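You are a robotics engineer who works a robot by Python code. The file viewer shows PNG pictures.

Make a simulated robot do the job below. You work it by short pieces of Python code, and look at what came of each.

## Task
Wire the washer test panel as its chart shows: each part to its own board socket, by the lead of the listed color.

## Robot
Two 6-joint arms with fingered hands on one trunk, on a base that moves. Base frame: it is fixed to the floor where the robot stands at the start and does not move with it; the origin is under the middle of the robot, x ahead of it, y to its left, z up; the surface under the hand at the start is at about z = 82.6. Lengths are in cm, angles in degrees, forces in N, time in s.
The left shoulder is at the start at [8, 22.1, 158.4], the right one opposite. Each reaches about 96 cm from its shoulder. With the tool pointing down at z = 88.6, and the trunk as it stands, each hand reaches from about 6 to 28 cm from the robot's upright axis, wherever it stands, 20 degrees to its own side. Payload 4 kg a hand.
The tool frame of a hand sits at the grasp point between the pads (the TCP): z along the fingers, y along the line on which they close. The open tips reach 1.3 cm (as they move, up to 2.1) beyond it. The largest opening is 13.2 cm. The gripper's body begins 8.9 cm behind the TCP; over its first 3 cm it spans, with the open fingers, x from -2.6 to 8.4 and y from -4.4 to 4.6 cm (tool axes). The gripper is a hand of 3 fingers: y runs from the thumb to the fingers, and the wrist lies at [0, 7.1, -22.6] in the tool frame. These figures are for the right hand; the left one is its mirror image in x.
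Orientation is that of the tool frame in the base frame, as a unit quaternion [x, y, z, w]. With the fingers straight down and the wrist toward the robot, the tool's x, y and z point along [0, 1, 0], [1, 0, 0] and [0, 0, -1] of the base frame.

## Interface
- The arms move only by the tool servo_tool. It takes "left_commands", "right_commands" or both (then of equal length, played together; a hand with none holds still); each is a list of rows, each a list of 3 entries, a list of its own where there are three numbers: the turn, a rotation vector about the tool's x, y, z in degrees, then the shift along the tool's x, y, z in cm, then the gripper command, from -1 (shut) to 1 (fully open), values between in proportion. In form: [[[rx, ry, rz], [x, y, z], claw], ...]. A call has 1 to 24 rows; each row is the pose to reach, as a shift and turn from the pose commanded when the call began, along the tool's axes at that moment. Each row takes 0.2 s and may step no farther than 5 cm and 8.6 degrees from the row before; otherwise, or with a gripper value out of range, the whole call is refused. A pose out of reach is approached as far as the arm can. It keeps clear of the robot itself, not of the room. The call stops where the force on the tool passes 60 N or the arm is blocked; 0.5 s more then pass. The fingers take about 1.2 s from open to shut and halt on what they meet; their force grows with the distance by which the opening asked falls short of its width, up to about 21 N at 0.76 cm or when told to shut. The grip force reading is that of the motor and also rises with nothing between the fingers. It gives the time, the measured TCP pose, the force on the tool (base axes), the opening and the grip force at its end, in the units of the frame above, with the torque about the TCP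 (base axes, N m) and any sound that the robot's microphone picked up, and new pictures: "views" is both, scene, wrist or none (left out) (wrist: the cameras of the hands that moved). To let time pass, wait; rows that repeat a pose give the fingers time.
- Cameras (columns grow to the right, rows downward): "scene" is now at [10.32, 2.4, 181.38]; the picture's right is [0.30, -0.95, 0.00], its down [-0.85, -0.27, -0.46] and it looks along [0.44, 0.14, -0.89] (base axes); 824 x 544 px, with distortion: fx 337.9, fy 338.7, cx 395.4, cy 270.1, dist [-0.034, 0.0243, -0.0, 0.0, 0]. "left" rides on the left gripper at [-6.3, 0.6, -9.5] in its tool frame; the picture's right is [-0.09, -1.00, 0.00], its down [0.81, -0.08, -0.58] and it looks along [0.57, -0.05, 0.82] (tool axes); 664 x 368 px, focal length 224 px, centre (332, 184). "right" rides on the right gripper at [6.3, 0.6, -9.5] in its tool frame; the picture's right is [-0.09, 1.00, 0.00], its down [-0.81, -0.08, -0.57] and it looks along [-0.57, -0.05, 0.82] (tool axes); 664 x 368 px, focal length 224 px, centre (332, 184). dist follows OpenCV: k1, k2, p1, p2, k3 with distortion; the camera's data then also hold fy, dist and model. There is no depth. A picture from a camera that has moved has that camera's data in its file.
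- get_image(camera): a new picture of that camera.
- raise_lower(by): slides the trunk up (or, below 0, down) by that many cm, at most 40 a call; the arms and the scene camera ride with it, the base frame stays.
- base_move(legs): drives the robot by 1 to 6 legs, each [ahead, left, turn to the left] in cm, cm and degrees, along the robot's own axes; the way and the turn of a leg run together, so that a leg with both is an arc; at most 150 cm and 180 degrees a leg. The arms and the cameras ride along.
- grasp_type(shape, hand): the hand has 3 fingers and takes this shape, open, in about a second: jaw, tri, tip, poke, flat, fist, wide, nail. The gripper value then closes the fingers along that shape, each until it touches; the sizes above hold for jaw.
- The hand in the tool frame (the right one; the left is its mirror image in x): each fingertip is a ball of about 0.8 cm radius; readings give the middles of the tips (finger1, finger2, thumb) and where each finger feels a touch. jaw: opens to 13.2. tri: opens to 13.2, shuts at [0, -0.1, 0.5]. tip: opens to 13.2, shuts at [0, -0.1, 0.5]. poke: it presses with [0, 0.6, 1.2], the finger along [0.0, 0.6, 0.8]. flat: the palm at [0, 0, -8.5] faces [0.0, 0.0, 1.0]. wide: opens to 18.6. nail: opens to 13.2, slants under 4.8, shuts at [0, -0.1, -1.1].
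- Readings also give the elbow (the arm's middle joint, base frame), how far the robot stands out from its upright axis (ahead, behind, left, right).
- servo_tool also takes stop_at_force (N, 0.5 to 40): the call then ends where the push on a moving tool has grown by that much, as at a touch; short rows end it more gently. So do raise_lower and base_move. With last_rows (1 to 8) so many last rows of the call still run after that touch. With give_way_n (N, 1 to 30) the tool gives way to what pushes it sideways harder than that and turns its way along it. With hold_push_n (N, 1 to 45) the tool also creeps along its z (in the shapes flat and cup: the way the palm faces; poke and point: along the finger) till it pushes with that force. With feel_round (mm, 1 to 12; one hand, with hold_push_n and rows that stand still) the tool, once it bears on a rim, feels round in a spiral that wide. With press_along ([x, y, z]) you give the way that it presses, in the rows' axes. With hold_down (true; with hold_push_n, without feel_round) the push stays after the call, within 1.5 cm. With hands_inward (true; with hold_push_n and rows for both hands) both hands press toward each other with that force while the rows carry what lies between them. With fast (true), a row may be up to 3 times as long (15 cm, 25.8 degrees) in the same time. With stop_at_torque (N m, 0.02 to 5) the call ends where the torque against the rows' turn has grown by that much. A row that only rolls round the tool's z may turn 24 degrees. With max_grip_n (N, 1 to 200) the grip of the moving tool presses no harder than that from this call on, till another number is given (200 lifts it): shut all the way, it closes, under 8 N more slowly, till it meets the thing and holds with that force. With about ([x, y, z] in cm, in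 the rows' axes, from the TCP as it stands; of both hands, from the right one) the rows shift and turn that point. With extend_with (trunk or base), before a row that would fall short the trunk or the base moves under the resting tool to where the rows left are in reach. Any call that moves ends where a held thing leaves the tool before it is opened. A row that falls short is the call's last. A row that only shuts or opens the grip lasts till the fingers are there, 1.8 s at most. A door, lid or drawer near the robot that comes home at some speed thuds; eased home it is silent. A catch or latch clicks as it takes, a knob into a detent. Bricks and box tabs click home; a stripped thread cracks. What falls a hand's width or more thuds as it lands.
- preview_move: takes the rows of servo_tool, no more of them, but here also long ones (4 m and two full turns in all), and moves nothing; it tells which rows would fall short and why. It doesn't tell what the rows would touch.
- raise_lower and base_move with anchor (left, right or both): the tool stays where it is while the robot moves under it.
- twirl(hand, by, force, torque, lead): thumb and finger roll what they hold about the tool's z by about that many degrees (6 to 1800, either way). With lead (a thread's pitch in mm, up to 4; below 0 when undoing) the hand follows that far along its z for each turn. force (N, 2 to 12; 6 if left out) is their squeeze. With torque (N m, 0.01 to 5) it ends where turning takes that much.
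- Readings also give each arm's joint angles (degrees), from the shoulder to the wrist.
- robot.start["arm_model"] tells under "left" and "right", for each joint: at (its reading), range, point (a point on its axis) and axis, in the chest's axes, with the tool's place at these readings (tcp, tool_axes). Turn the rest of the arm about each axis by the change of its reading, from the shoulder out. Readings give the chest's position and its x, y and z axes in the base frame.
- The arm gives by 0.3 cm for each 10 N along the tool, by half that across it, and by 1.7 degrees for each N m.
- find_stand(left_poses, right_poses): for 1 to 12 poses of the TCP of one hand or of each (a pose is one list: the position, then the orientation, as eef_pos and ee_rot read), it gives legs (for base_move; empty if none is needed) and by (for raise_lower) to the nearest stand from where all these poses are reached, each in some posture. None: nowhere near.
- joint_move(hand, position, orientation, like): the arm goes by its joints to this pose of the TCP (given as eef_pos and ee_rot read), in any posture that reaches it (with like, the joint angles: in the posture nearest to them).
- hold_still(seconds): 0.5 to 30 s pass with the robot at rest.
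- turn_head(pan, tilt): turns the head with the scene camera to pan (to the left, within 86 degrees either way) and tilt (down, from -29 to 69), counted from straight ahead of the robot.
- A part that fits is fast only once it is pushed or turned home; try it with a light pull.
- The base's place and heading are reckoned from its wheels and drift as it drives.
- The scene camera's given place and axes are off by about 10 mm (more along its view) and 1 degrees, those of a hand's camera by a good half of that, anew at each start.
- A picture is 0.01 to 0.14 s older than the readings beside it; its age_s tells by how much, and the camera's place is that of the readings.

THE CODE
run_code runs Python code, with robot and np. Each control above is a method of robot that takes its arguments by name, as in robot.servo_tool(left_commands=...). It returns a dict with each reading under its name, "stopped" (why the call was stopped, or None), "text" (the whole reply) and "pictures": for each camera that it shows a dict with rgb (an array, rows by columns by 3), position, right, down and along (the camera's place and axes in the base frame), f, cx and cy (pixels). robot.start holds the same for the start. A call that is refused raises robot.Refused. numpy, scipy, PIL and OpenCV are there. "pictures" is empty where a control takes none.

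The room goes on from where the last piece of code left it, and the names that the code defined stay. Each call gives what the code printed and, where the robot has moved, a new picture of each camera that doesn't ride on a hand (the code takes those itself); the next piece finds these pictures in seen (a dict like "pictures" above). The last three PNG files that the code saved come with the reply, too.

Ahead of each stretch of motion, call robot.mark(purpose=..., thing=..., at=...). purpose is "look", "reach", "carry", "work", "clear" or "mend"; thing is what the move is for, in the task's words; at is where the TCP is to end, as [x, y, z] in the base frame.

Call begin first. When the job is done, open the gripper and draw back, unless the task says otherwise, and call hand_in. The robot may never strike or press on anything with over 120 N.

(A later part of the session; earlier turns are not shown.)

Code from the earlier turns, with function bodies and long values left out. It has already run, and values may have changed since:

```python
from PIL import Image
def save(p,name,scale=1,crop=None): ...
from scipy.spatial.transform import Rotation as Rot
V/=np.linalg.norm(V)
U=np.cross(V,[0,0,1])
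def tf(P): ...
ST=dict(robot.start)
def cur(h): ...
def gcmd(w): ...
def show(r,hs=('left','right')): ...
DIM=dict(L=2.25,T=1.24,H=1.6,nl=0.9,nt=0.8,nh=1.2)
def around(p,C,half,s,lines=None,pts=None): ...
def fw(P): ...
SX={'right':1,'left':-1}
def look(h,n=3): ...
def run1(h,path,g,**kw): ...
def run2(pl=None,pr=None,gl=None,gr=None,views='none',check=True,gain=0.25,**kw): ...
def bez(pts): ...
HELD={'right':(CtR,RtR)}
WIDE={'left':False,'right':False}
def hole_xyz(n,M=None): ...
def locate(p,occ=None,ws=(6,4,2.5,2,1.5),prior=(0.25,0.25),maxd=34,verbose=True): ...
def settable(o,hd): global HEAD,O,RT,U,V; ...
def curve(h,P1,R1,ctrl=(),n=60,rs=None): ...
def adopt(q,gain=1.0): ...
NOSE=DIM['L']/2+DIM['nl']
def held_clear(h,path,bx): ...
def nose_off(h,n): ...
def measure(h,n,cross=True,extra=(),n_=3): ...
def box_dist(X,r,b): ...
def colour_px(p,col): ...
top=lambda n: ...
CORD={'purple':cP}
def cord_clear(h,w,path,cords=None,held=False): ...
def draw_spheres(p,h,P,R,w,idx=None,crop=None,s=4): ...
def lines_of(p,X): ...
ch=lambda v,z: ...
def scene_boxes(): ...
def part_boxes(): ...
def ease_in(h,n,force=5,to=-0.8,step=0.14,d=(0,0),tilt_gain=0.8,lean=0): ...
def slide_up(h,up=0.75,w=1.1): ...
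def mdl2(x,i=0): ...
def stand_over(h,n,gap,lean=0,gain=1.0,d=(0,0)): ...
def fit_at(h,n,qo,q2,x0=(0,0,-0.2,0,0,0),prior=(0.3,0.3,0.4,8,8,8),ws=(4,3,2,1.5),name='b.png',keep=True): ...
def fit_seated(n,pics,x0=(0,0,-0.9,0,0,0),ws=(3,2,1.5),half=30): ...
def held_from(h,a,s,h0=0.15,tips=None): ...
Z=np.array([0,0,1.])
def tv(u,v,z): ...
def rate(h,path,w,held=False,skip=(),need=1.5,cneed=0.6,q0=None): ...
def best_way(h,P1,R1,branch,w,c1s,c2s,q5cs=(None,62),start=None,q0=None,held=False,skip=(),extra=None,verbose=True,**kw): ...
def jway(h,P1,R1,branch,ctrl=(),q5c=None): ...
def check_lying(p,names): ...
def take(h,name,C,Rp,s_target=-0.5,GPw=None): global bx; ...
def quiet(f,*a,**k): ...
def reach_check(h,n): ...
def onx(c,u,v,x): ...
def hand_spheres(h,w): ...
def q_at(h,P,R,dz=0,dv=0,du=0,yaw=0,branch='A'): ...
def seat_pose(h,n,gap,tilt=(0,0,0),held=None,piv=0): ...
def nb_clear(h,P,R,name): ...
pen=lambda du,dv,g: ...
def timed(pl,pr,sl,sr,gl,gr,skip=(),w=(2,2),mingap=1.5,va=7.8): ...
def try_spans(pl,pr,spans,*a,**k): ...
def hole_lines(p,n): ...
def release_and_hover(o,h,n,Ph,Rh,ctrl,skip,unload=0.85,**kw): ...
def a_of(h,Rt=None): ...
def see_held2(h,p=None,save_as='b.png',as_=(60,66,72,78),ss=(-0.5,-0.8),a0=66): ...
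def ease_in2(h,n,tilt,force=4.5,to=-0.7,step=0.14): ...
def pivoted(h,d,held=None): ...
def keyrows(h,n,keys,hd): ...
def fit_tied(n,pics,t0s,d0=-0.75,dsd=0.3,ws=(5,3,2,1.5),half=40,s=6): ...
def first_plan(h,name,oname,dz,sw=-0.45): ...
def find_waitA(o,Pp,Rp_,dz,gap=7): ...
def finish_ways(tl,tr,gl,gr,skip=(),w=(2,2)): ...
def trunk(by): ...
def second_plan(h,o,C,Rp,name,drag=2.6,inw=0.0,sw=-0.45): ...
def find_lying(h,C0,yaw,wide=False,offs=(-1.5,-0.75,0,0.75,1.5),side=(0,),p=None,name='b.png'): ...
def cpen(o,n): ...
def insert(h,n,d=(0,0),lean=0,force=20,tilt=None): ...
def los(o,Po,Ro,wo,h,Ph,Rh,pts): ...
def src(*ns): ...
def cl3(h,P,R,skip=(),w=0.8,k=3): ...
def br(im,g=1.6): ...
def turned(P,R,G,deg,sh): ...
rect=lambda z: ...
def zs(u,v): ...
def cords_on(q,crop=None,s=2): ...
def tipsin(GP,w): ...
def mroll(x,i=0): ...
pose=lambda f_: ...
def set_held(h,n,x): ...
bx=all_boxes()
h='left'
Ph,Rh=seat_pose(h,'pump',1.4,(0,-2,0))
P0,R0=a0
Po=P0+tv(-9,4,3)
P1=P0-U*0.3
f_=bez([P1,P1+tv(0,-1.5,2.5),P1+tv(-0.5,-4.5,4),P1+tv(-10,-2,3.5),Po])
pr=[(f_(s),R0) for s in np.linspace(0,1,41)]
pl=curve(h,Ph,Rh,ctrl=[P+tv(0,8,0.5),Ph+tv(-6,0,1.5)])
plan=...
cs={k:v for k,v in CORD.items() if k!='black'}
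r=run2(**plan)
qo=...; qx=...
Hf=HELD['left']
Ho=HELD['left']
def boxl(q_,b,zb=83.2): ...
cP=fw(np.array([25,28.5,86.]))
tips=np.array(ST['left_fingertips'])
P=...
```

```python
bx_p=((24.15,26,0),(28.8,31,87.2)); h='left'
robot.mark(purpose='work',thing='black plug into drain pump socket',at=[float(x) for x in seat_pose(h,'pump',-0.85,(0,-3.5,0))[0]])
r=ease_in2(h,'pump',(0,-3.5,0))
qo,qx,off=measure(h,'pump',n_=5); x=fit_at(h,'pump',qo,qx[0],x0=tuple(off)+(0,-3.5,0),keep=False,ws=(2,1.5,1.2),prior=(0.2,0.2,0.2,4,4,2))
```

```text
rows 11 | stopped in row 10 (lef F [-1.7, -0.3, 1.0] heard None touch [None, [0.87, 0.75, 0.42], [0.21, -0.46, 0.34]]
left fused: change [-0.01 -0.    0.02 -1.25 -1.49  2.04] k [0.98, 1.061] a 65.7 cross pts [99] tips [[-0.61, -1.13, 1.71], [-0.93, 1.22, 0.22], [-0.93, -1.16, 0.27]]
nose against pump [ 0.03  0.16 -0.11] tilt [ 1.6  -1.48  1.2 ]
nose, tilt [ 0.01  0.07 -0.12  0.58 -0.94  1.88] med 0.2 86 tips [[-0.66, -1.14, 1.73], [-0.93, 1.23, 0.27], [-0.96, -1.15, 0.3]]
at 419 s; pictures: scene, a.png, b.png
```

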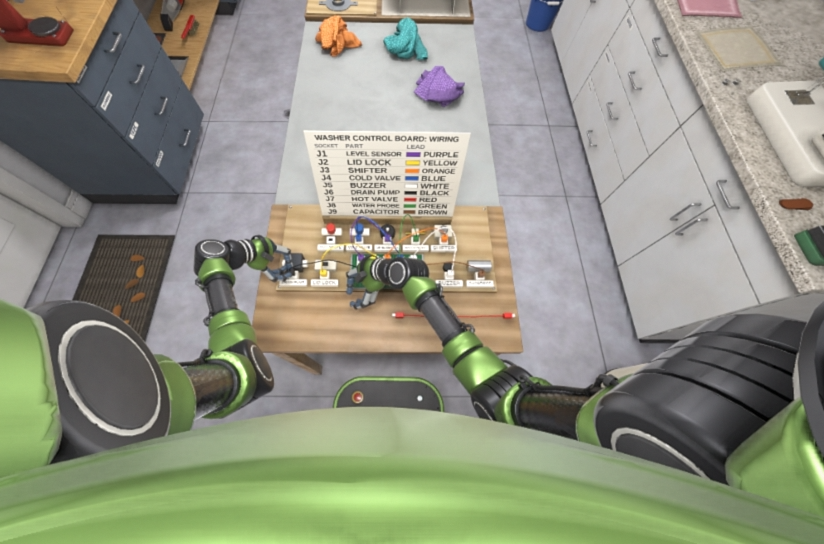

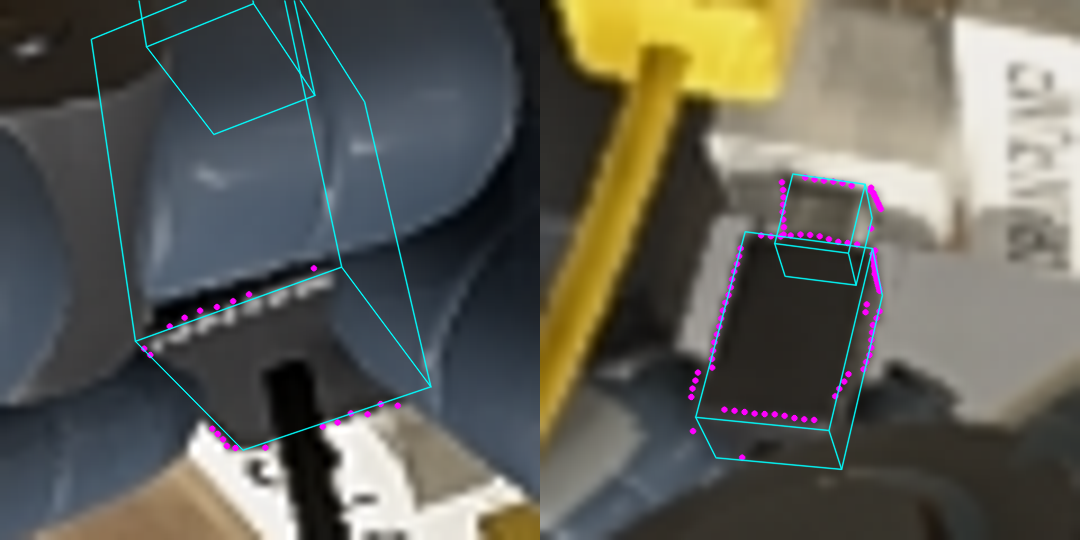

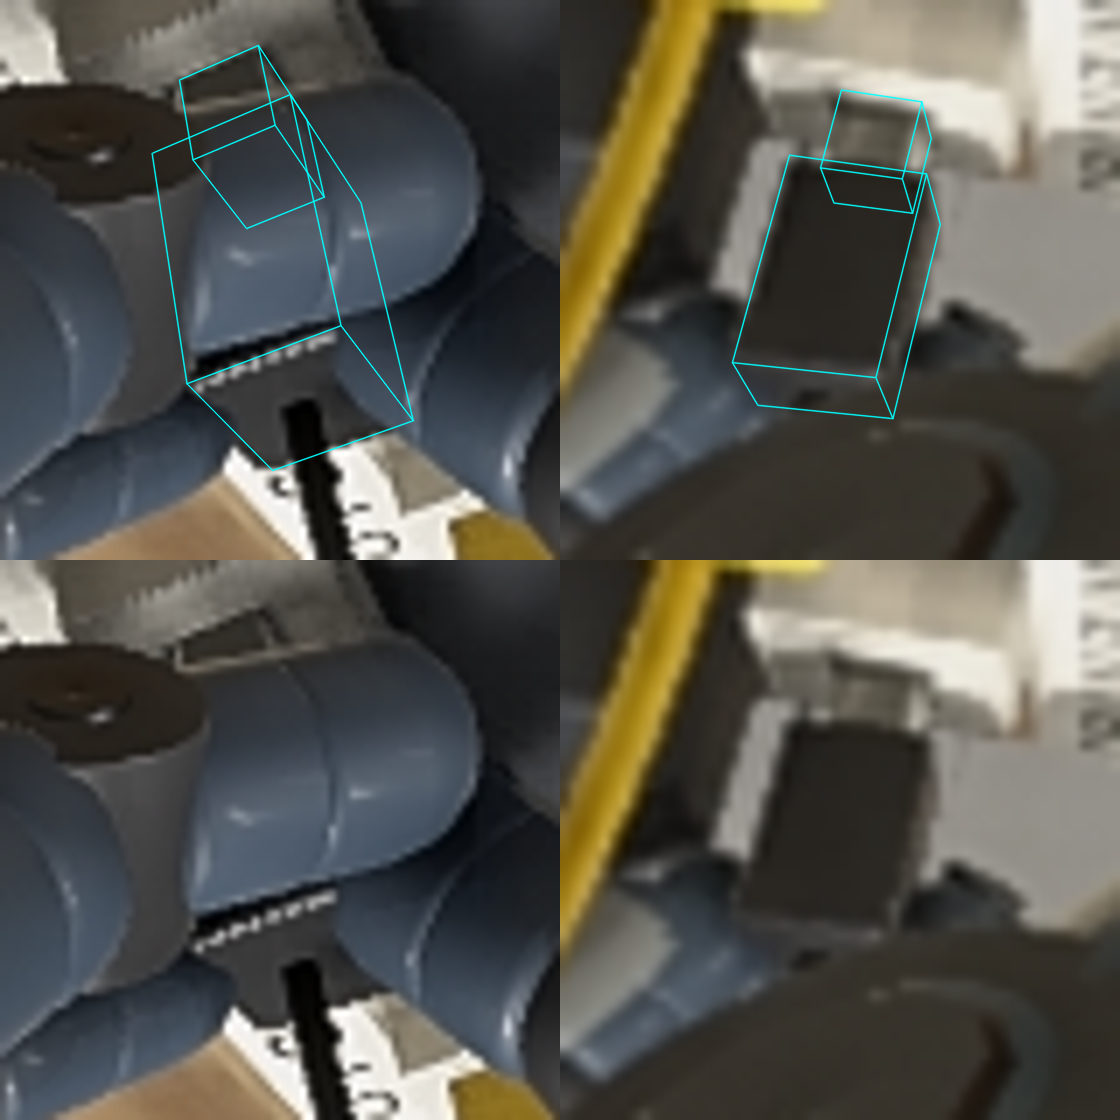

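```python
P,R=cur(h); sh=-0.16*U-0.07*V; d=1.58; path=[(P+sh*min(1,i/4)-Z*d*i/9,R) for i in range(1,10)]
r=run1(h,path,-1,stop_at_force=20,gain=0.0)
print('push:',(r['stopped'] or '')[:22],'F',r[h+'_contact_force'],'heard',r.get('heard'),'tips',r[h+'_fingertips'],'touch',r.get(h+'_touch'))
q2=locate(look('right',5),verbose=False)
p=look('left',5); sh=Z*0.8; p['position']=p['position']+sh; p['tcp']=(p['tcp'][0]+sh,p['tcp'][1]); ql=locate(p,ws=(8,6,4,2.5,2,1.5),prior=(0.4,0.4),verbose=True)
Image.fromarray(fit_tied('pump',[q2,ql],[(0,0,0),(0,-4,0)],half=34,s=8)).save('a.png')
```

```text
push: stopped in row 7 (left F [-1.3, 0.2, 3.6] heard None tips [[-1.2, -0.19, -0.17], [1.23, 1.39, 0.47], [0.02, -0.73, 0.17]] touch [[-1.16, -0.49, 0.39], [0.91, 0.97, 0.42], [0.15, -0.28, 0.24]]
located: shift [-0.02  0.02 -0.69] turn [-0.12  0.06 -0.03] n 121 med px 0.19 sd [0.06 0.04 0.05]
pump depth, tilt [-0.82  2.48 -3.48  2.51] med 0.18 82
at 421 s; pictures: scene, a.png
```

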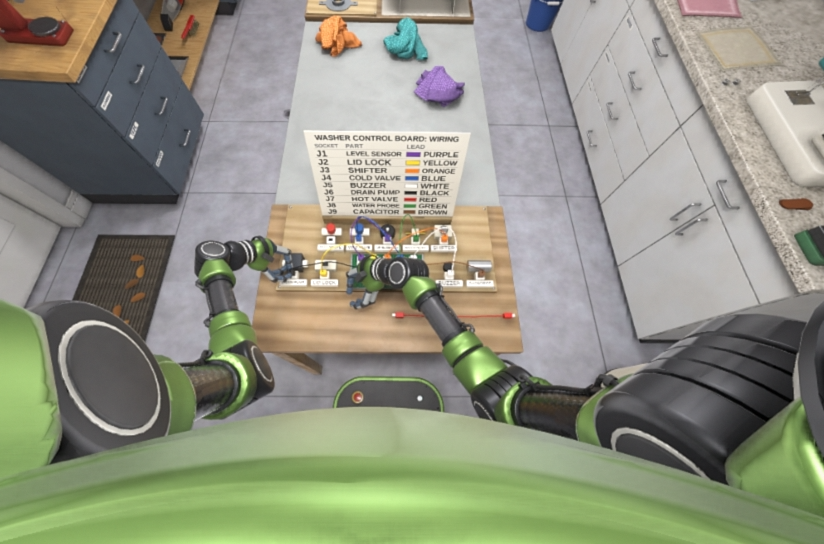

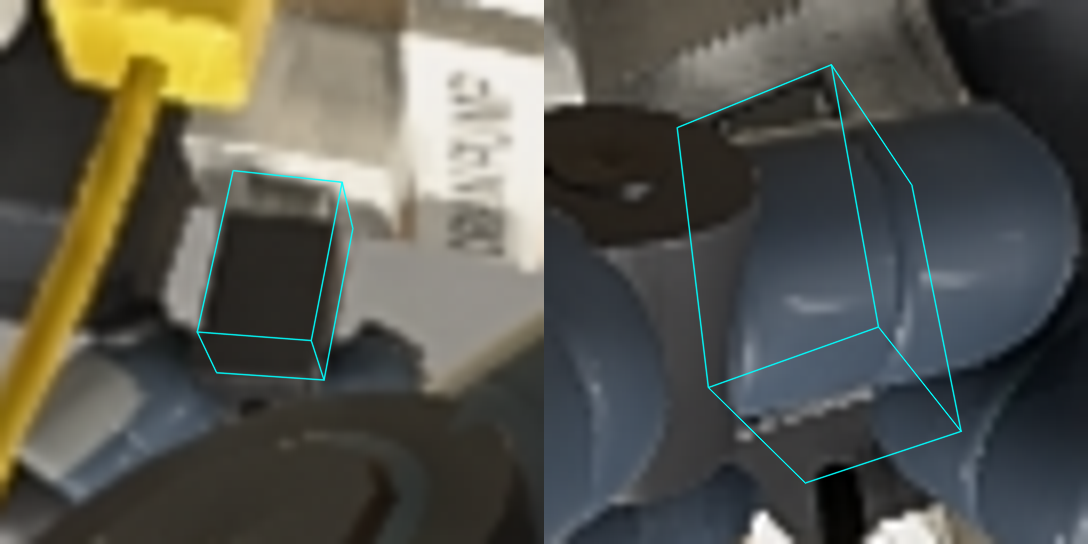

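```python
ql=adopt(locate(look('left',5),verbose=True)); P,R=cur(h); tips=np.array(ST['left_fingertips'])
print('tips',np.array([tf(x) for x in P+tips@R.T]).round(2).tolist(),'touch',tf(P+R@np.array([-1.16,-0.49,0.39])))
x=fit_at(h,'pump',ql,q2,x0=(0,0,-0.3,0,-3,0),keep=False,ws=(3,2,1.5),prior=(0.2,0.2,0.3,5,5,3))
Image.fromarray(np.hstack([br(around(ql,cP,90,3,boxl(ql,bx['Ppump']))),br(around(q2,cP,45,6,boxl(q2,bx['Ppump'])))])).save('a.png')
```

```text
located: shift [-0.05  0.04  0.07] turn [-0.16  0.14  0.04] n 117 med px 0.18 sd [0.06 0.04 0.04]
tips [[23.45, 30.26, 88.22], [20.88, 28.76, 88.15], [23.32, 28.9, 88.42]] touch [23.69 29.88 87.78]
nose, tilt [ 0.05 -0.11 -0.27 -0.65 -5.52  2.68] med 0.18 92 tips [[-0.79, -1.36, 1.78], [-0.95, 1.27, 0.41], [-0.99, -1.19, 0.43]]
at 421 s; pictures: b.png, a.png
```

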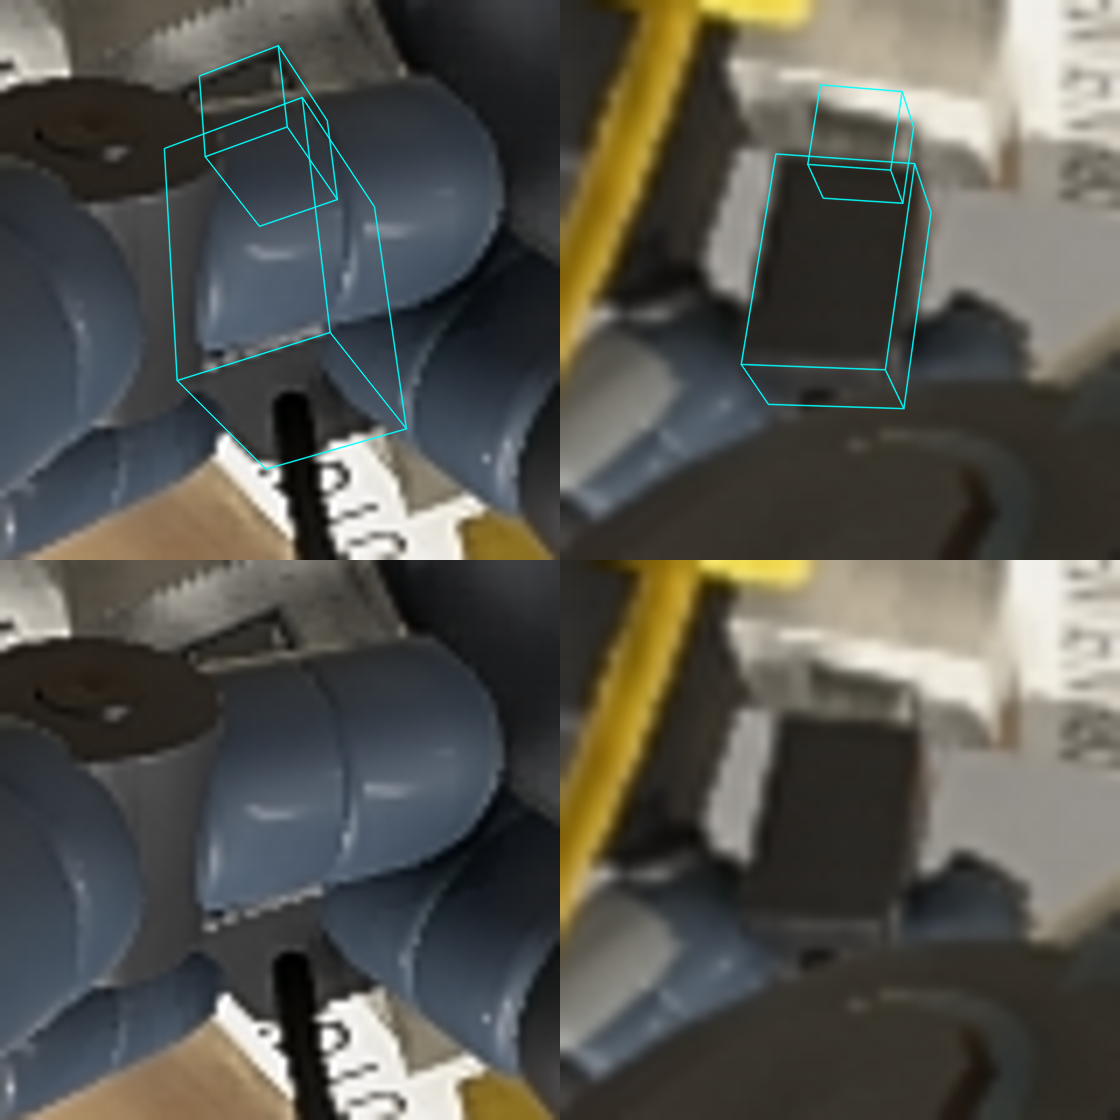

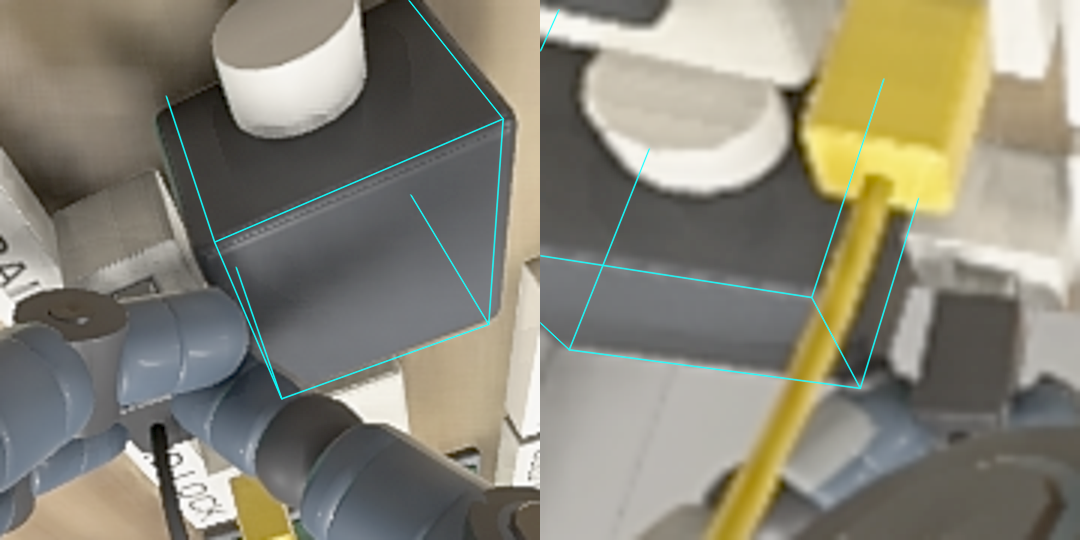

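```python
robot.mark(purpose='mend',thing='clear the fingertip from the pump body',at=[float(x) for x in cur(h)[0]])
P,R=cur(h); r=run1(h,[(P-U*0.08+Z*0.03,R),(P-U*0.13,R),(P-U*0.13,R)],-1,gain=0.0,max_grip_n=13)
print('F',r[h+'_contact_force'],'gf',r[h+'_gripper_force'],'tips',r[h+'_fingertips'],'touch',r.get(h+'_touch'))
ql=adopt(locate(look('left',5),verbose=True)); q2=locate(look('right',5),verbose=False); P,R=cur(h); tips=np.array(ST['left_fingertips'])
print('tips',np.array([tf(x) for x in P+tips@R.T]).round(2).tolist())
x=fit_at(h,'pump',ql,q2,x0=(0,0,-0.27,0,-5,2),keep=False,ws=(3,2,1.5),prior=(0.1,0.1,0.3,5,5,3))
```

```text
F [0.5, -1.4, 3.3] gf 13.4 tips [[-1.16, -0.18, -0.07], [1.18, 1.32, 0.55], [0.04, -0.84, 0.35]] touch [[-1.2, -0.53, 0.49], [0.93, 0.88, 0.46], [-0.03, -0.31, 0.31]]
located: shift [ 0.02 -0.09  0.05] turn [ 0.02 -0.01  0.11] n 133 med px 0.19 sd [0.05 0.04 0.04]
tips [[23.31, 30.1, 88.19], [20.86, 28.65, 88.11], [23.3, 28.68, 88.33]]
nose, tilt [ 0.04 -0.08 -0.27  1.59 -6.52  2.34] med 0.2 92 tips [[-0.67, -1.26, 1.72], [-0.92, 1.24, 0.38], [-0.86, -1.21, 0.3]]
at 422 s; pictures: scene, b.png
```

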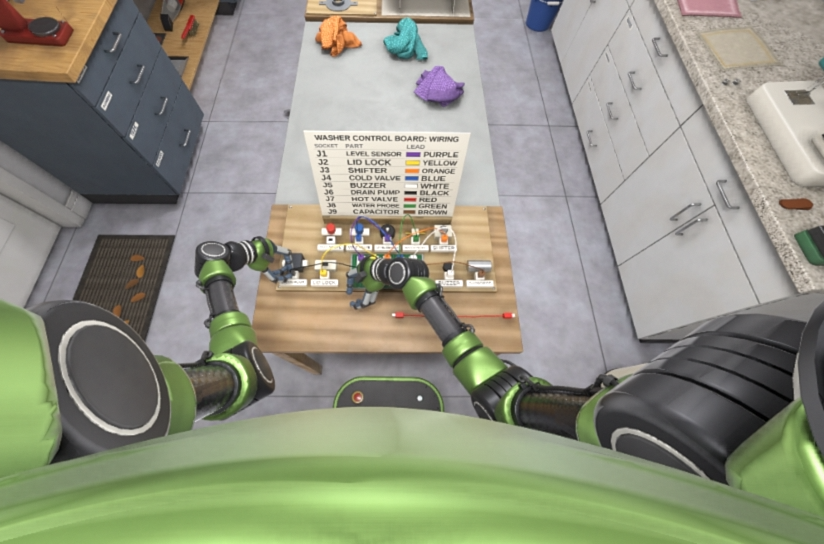

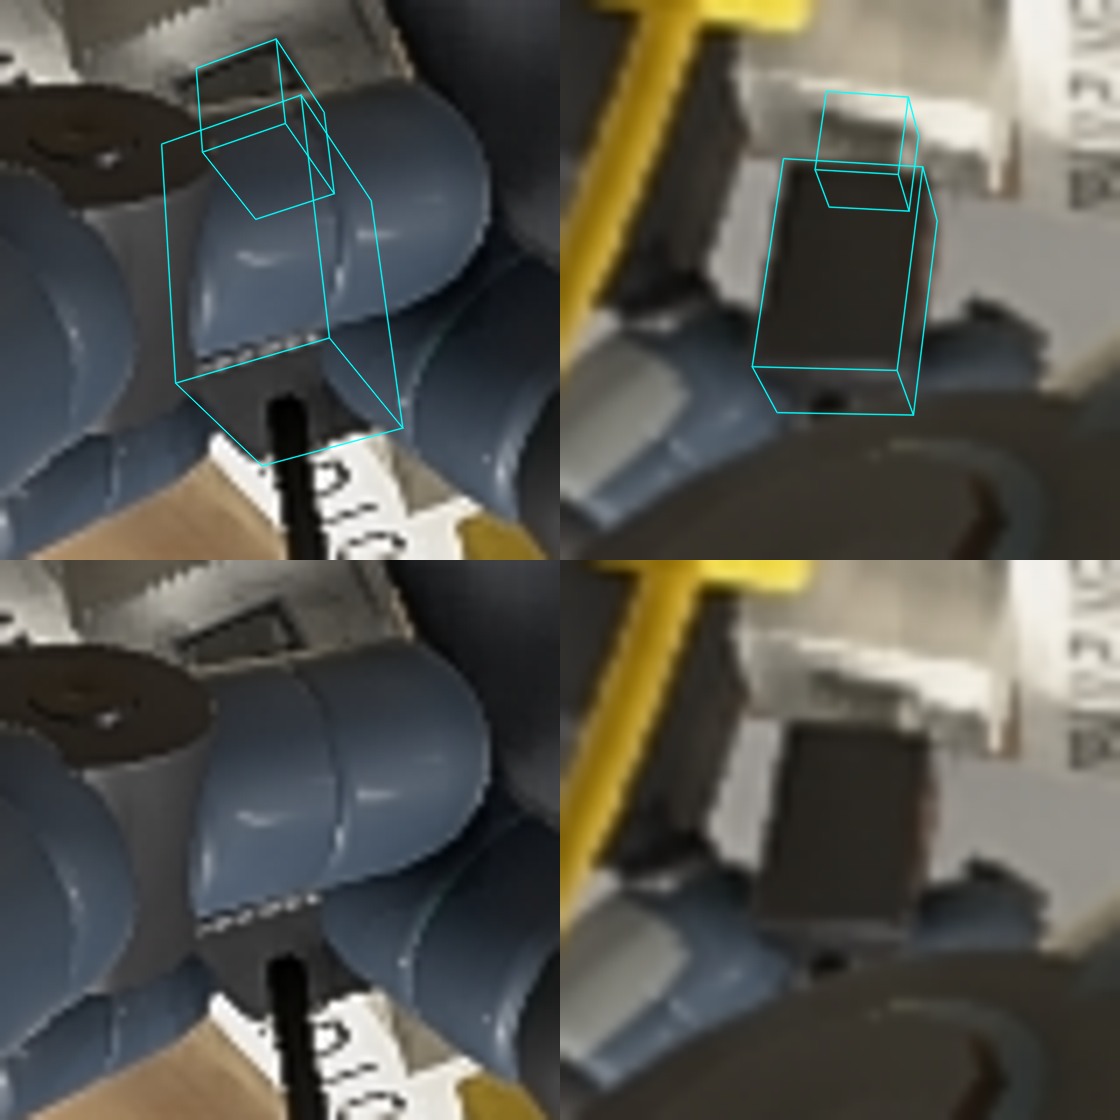

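```python
P,R=cur(h); r=run1(h,[(P+Z*0.03,R),(P+Z*0.03,R),(P+Z*0.03,R)],gcmd(0.7),gain=0.0,max_grip_n=200)
print('F',r[h+'_contact_force'],'w',r[h+'_gripper_width'],'gf',r[h+'_gripper_force'],'tips',r[h+'_fingertips'],'touch',r.get(h+'_touch'))
ql=adopt(locate(look('left',5),verbose=True)); q2=locate(look('right',5),verbose=False); P,R=cur(h); tips=np.array(ST['left_fingertips'])
print('tips',np.array([tf(x) for x in P+tips@R.T]).round(2).tolist())
x=fit_at(h,'pump',ql,q2,x0=(0,0,-0.27,0,-5,2),keep=False,ws=(3,2,1.5),prior=(0.1,0.1,0.3,5,5,3))
```

```text
F [-0.2, 0.3, 0.9] w 0.73 gf 0.0 tips [[-1.21, -0.1, -0.05], [1.18, 1.66, 0.62], [0.03, -1.04, 0.28]] touch [None, [0.88, 1.03, 0.46], [-0.08, -0.37, 0.25]]
located: shift [-0.02 -0.04 -0.12] turn [-0.15 -0.18 -0.39] n 130 med px 0.19 sd [0.05 0.04 0.04]
tips [[23.19, 30.13, 88.06], [20.49, 28.74, 87.93], [23.41, 28.58, 88.35]]
nose, tilt [ 0.06 -0.13 -0.29  0.65 -9.03  1.44] med 0.26 115 tips [[-0.57, -1.21, 1.77], [-0.88, 1.51, 0.44], [-0.84, -1.43, 0.21]]
at 425 s; pictures: scene, b.png
```

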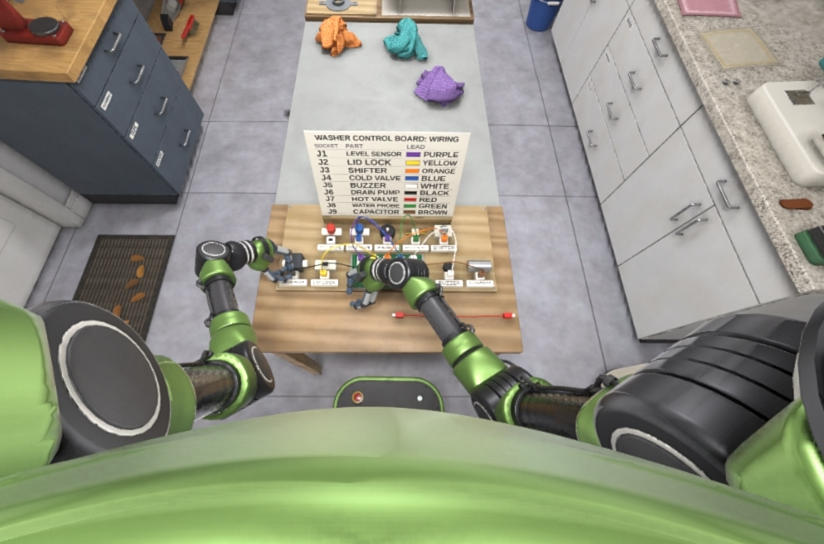

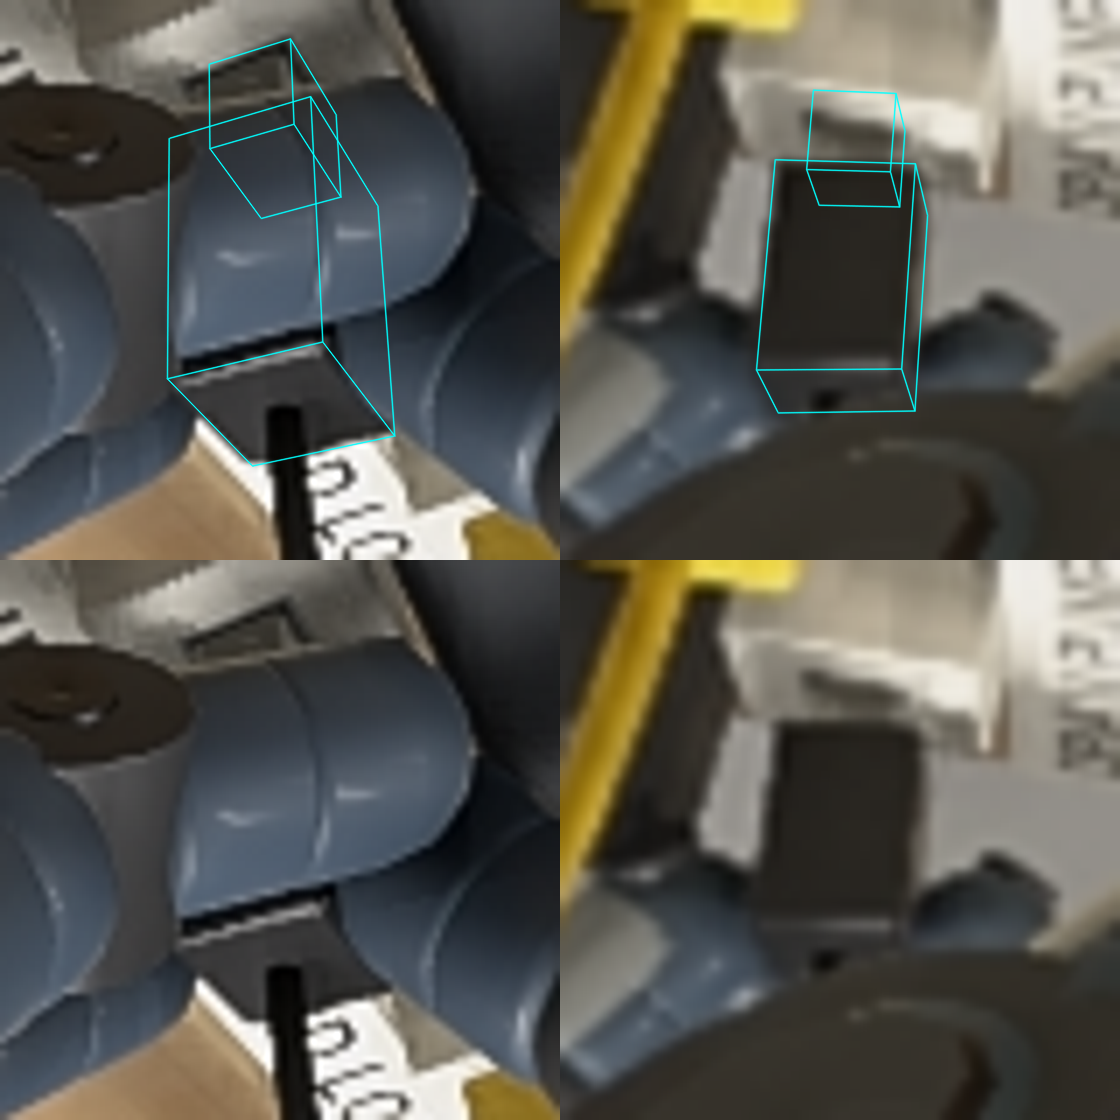

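```python
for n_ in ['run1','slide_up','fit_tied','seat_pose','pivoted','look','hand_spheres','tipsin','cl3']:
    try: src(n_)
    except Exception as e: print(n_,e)
p=robot.get_image('left'); print(p.keys())
```

```text
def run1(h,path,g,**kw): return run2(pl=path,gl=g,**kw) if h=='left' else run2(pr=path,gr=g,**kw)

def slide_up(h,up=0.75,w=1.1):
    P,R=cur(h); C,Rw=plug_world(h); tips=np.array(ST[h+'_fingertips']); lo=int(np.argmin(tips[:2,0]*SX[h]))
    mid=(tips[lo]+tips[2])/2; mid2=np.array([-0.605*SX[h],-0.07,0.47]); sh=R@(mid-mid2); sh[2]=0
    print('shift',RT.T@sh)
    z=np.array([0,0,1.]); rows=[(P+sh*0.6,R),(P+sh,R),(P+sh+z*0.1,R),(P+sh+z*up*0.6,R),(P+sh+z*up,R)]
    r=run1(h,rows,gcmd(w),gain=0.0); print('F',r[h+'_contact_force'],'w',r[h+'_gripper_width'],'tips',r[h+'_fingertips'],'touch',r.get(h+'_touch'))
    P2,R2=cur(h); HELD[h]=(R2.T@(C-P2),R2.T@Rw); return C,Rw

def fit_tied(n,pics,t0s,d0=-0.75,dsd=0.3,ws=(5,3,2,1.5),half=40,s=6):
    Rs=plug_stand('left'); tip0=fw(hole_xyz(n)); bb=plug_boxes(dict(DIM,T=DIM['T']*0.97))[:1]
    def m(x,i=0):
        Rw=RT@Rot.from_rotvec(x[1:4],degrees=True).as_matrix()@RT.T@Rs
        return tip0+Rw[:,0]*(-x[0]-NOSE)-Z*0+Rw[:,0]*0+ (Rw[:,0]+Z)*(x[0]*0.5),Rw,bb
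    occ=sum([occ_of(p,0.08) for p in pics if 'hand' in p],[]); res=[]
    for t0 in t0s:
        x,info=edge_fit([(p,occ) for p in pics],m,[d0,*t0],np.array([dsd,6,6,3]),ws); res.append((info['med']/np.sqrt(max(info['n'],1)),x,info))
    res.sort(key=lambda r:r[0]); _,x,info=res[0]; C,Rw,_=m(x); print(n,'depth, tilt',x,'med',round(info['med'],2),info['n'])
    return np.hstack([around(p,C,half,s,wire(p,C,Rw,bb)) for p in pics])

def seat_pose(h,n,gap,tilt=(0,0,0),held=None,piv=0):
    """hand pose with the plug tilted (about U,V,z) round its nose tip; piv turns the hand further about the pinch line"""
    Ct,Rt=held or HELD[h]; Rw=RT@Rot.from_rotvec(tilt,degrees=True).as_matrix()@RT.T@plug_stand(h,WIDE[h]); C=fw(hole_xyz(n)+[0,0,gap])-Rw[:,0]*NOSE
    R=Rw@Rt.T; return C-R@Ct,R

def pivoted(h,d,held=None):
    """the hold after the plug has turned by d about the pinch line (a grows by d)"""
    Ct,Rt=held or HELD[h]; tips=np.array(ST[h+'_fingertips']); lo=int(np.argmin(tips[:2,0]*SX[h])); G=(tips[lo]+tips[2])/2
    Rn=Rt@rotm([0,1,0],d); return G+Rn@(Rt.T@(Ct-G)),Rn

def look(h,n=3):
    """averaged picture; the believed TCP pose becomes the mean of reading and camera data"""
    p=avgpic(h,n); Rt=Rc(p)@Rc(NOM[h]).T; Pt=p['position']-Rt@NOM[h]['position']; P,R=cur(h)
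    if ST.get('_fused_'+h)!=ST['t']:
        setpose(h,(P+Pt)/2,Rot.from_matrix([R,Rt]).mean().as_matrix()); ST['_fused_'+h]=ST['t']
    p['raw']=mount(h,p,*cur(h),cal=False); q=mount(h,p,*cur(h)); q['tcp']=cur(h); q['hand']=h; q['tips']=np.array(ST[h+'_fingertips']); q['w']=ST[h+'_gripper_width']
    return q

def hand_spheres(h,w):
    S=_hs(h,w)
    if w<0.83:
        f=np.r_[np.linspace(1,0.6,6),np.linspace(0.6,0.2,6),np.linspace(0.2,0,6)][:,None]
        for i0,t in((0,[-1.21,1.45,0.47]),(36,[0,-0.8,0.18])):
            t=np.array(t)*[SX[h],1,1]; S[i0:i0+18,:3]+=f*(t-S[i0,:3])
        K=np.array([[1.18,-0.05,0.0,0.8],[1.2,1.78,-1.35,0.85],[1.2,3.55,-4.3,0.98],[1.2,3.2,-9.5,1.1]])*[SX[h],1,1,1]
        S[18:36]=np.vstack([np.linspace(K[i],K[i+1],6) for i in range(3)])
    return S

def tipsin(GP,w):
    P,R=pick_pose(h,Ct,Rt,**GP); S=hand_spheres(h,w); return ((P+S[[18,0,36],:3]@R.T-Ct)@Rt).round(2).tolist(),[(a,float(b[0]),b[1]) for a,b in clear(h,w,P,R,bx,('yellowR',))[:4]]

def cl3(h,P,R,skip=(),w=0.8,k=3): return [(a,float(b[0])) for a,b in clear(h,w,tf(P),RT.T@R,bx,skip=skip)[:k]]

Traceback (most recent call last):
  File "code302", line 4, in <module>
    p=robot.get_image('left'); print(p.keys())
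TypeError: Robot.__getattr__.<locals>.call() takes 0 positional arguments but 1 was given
at 425 s; pictures: none, as the robot has not moved
```

```python
h='left'; COL='black'
p=look(h)
from PIL import Image
im=fit_tied('pump',[p],[(0,0,0),(0,-8,0)],d0=-0.3,half=70,s=5)
Image.fromarray(im).save('a.png'); Image.fromarray(p['rgb'].astype('uint8')).resize((1328,736)).save('b.png')
P,R=cur(h); print(tf(P), (RT.T@R).round(2)); print(DIM,NOSE)
print([ (k,v) for k,v in bx.items() if 'pump' in k] if isinstance(bx,dict) else type(bx))
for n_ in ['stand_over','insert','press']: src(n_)
```

```text
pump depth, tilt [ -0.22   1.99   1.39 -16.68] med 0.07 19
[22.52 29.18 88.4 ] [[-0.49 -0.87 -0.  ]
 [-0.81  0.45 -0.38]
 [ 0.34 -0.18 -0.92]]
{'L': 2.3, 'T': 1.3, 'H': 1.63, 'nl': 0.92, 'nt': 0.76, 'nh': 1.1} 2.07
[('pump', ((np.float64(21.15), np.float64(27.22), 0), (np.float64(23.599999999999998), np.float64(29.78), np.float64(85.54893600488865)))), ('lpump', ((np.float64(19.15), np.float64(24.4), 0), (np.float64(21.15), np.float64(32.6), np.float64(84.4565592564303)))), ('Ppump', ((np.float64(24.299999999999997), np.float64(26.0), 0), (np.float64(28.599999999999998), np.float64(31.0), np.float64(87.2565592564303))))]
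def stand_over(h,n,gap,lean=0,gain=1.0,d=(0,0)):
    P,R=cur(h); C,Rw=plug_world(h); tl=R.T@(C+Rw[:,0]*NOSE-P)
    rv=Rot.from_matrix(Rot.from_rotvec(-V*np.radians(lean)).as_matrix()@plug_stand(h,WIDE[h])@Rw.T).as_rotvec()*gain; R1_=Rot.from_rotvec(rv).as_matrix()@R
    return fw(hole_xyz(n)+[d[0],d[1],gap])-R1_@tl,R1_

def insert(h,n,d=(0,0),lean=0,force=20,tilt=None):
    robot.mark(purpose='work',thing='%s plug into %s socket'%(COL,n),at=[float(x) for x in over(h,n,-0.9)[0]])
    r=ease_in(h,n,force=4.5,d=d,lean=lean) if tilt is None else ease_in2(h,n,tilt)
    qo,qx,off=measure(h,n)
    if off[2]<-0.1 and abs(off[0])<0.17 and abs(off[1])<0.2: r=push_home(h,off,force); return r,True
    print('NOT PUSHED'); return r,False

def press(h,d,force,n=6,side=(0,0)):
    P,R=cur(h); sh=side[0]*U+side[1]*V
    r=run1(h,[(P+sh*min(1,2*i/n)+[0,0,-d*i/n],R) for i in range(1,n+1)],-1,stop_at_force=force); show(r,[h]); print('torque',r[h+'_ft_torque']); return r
at 427 s; pictures: a.png, b.png
```

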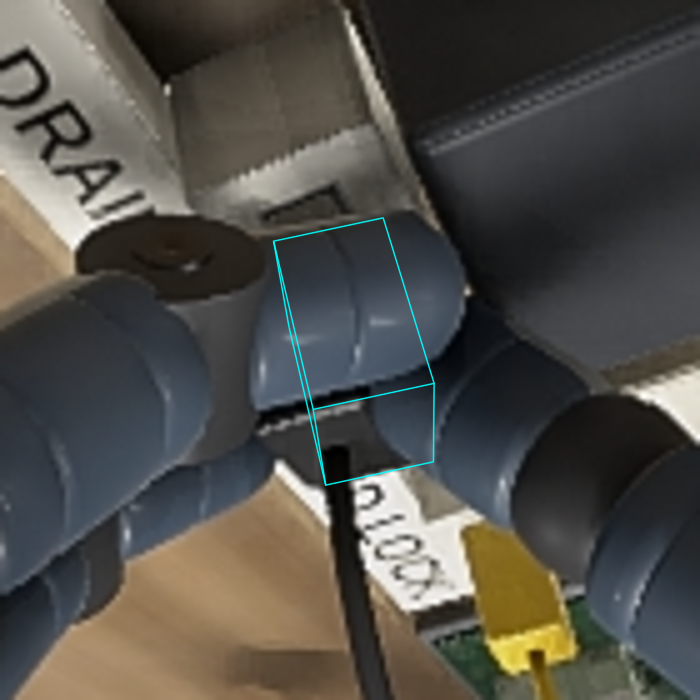

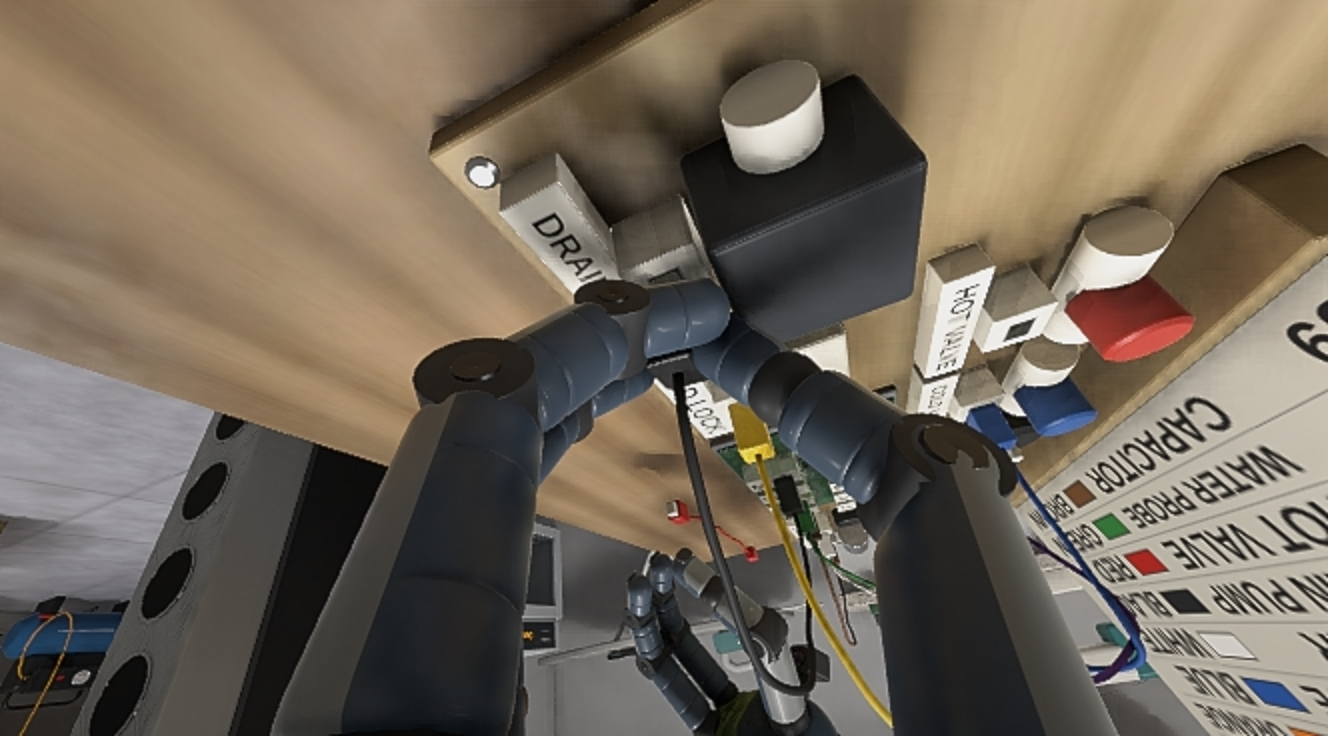

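```python
pr=look('right')
im=fit_tied('pump',[pr],[(0,0,0),(0,-8,0)],d0=-0.3,half=40,s=8)
Image.fromarray(im).save('a.png'); 
im=fit_tied('pump',[pr,p],[(0,0,0),(0,-8,0)],d0=-0.3,half=50,s=6)
Image.fromarray(im).save('b.png'); 
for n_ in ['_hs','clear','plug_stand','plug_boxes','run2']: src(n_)
print(SX,WIDE)
```

```text
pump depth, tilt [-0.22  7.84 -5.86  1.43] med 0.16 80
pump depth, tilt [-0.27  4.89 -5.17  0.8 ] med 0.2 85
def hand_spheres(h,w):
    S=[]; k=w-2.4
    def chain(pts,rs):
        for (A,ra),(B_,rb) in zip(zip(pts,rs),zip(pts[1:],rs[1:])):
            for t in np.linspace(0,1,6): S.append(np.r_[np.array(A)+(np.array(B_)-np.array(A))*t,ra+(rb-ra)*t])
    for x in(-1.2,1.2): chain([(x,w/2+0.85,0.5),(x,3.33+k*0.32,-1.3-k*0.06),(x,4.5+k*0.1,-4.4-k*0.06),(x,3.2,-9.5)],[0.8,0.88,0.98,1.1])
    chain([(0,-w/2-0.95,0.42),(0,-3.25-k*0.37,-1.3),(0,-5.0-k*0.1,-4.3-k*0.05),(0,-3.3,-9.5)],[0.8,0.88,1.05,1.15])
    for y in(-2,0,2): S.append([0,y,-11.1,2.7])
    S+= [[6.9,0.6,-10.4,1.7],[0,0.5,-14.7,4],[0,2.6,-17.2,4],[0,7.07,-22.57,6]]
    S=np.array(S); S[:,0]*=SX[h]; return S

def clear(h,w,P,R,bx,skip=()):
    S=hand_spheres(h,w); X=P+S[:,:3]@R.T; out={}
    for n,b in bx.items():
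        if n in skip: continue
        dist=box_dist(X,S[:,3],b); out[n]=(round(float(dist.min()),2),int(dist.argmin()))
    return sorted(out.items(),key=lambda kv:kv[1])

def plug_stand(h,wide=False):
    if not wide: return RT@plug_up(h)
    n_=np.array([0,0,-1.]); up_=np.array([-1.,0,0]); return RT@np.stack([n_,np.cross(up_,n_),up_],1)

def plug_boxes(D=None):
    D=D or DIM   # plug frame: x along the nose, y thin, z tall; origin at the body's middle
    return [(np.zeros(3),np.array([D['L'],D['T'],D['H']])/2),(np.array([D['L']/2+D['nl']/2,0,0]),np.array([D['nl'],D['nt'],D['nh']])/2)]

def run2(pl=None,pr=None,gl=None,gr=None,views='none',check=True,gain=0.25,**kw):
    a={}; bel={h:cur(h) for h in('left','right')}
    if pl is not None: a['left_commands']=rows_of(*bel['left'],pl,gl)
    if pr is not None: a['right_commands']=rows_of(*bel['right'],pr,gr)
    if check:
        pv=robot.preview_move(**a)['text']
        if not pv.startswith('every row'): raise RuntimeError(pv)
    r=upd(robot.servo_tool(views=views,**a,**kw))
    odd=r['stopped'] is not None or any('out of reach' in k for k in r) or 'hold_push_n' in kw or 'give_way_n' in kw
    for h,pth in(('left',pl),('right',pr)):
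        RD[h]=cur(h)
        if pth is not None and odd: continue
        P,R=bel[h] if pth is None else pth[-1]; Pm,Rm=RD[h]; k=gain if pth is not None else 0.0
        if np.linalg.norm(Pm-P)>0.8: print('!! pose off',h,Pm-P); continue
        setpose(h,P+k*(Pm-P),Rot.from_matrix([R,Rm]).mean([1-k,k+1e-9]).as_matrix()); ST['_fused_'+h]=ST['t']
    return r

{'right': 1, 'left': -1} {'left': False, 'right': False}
at 427 s; pictures: a.png, b.png
```

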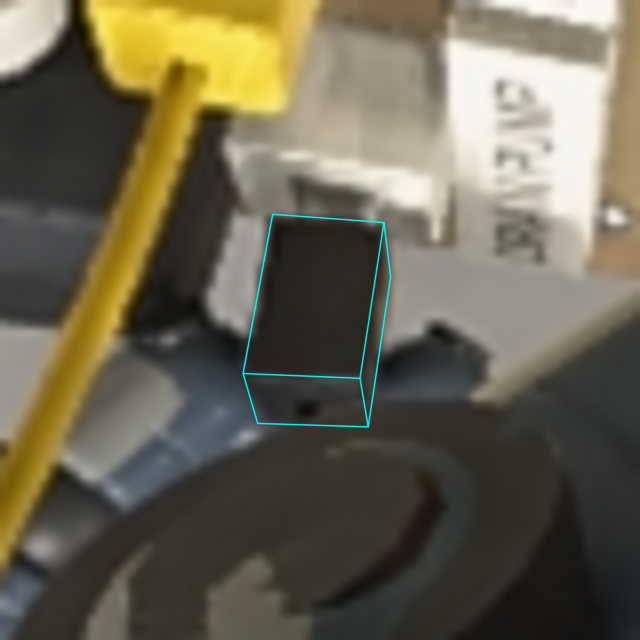

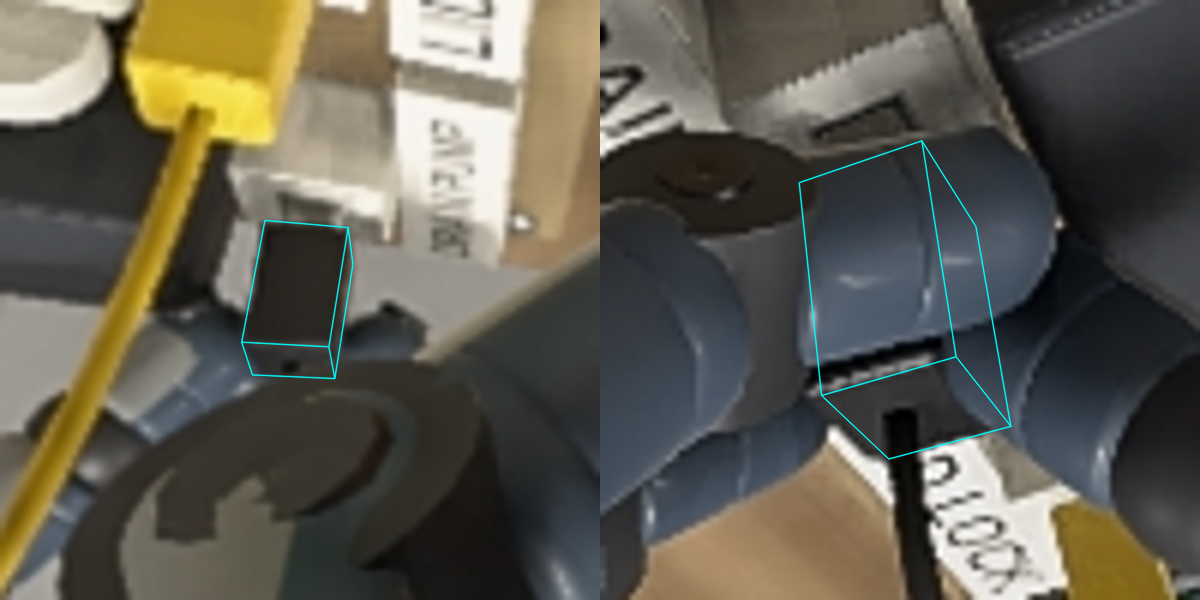

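```python
P,R=cur(h)
robot.mark(purpose='mend',thing='black plug in the pump socket: grip it higher',at=[float(x) for x in P+[0,0,0.7]])
C0,Rw0=slide_up(h,up=0.7,w=1.15)
pr=look('right'); p=look('left')
im=fit_tied('pump',[pr,p],[(0,0,0),(0,-8,0)],d0=-0.3,half=50,s=6)
Image.fromarray(im).save('a.png')
P,R=cur(h); print(tf(P),[tf(P+R@np.array(t)).round(2) for t in ST[h+'_fingertips']])
```

```text
shift [-0.33  0.18  0.  ]
F [-0.6, -0.1, -0.2] w 1.08 tips [[-1.14, 0.83, 0.22], [1.23, 1.45, 0.67], [0.01, -1.26, 0.4]] touch None
pump depth, tilt [ -0.17   3.22 -10.06   1.15] med 0.26 113
[22.18 29.36 89.1 ] [array([22.01, 30.57, 88.36]), array([20.32, 28.76, 88.64]), array([23.28, 28.63, 88.97])]
at 429 s; pictures: scene, a.png
```

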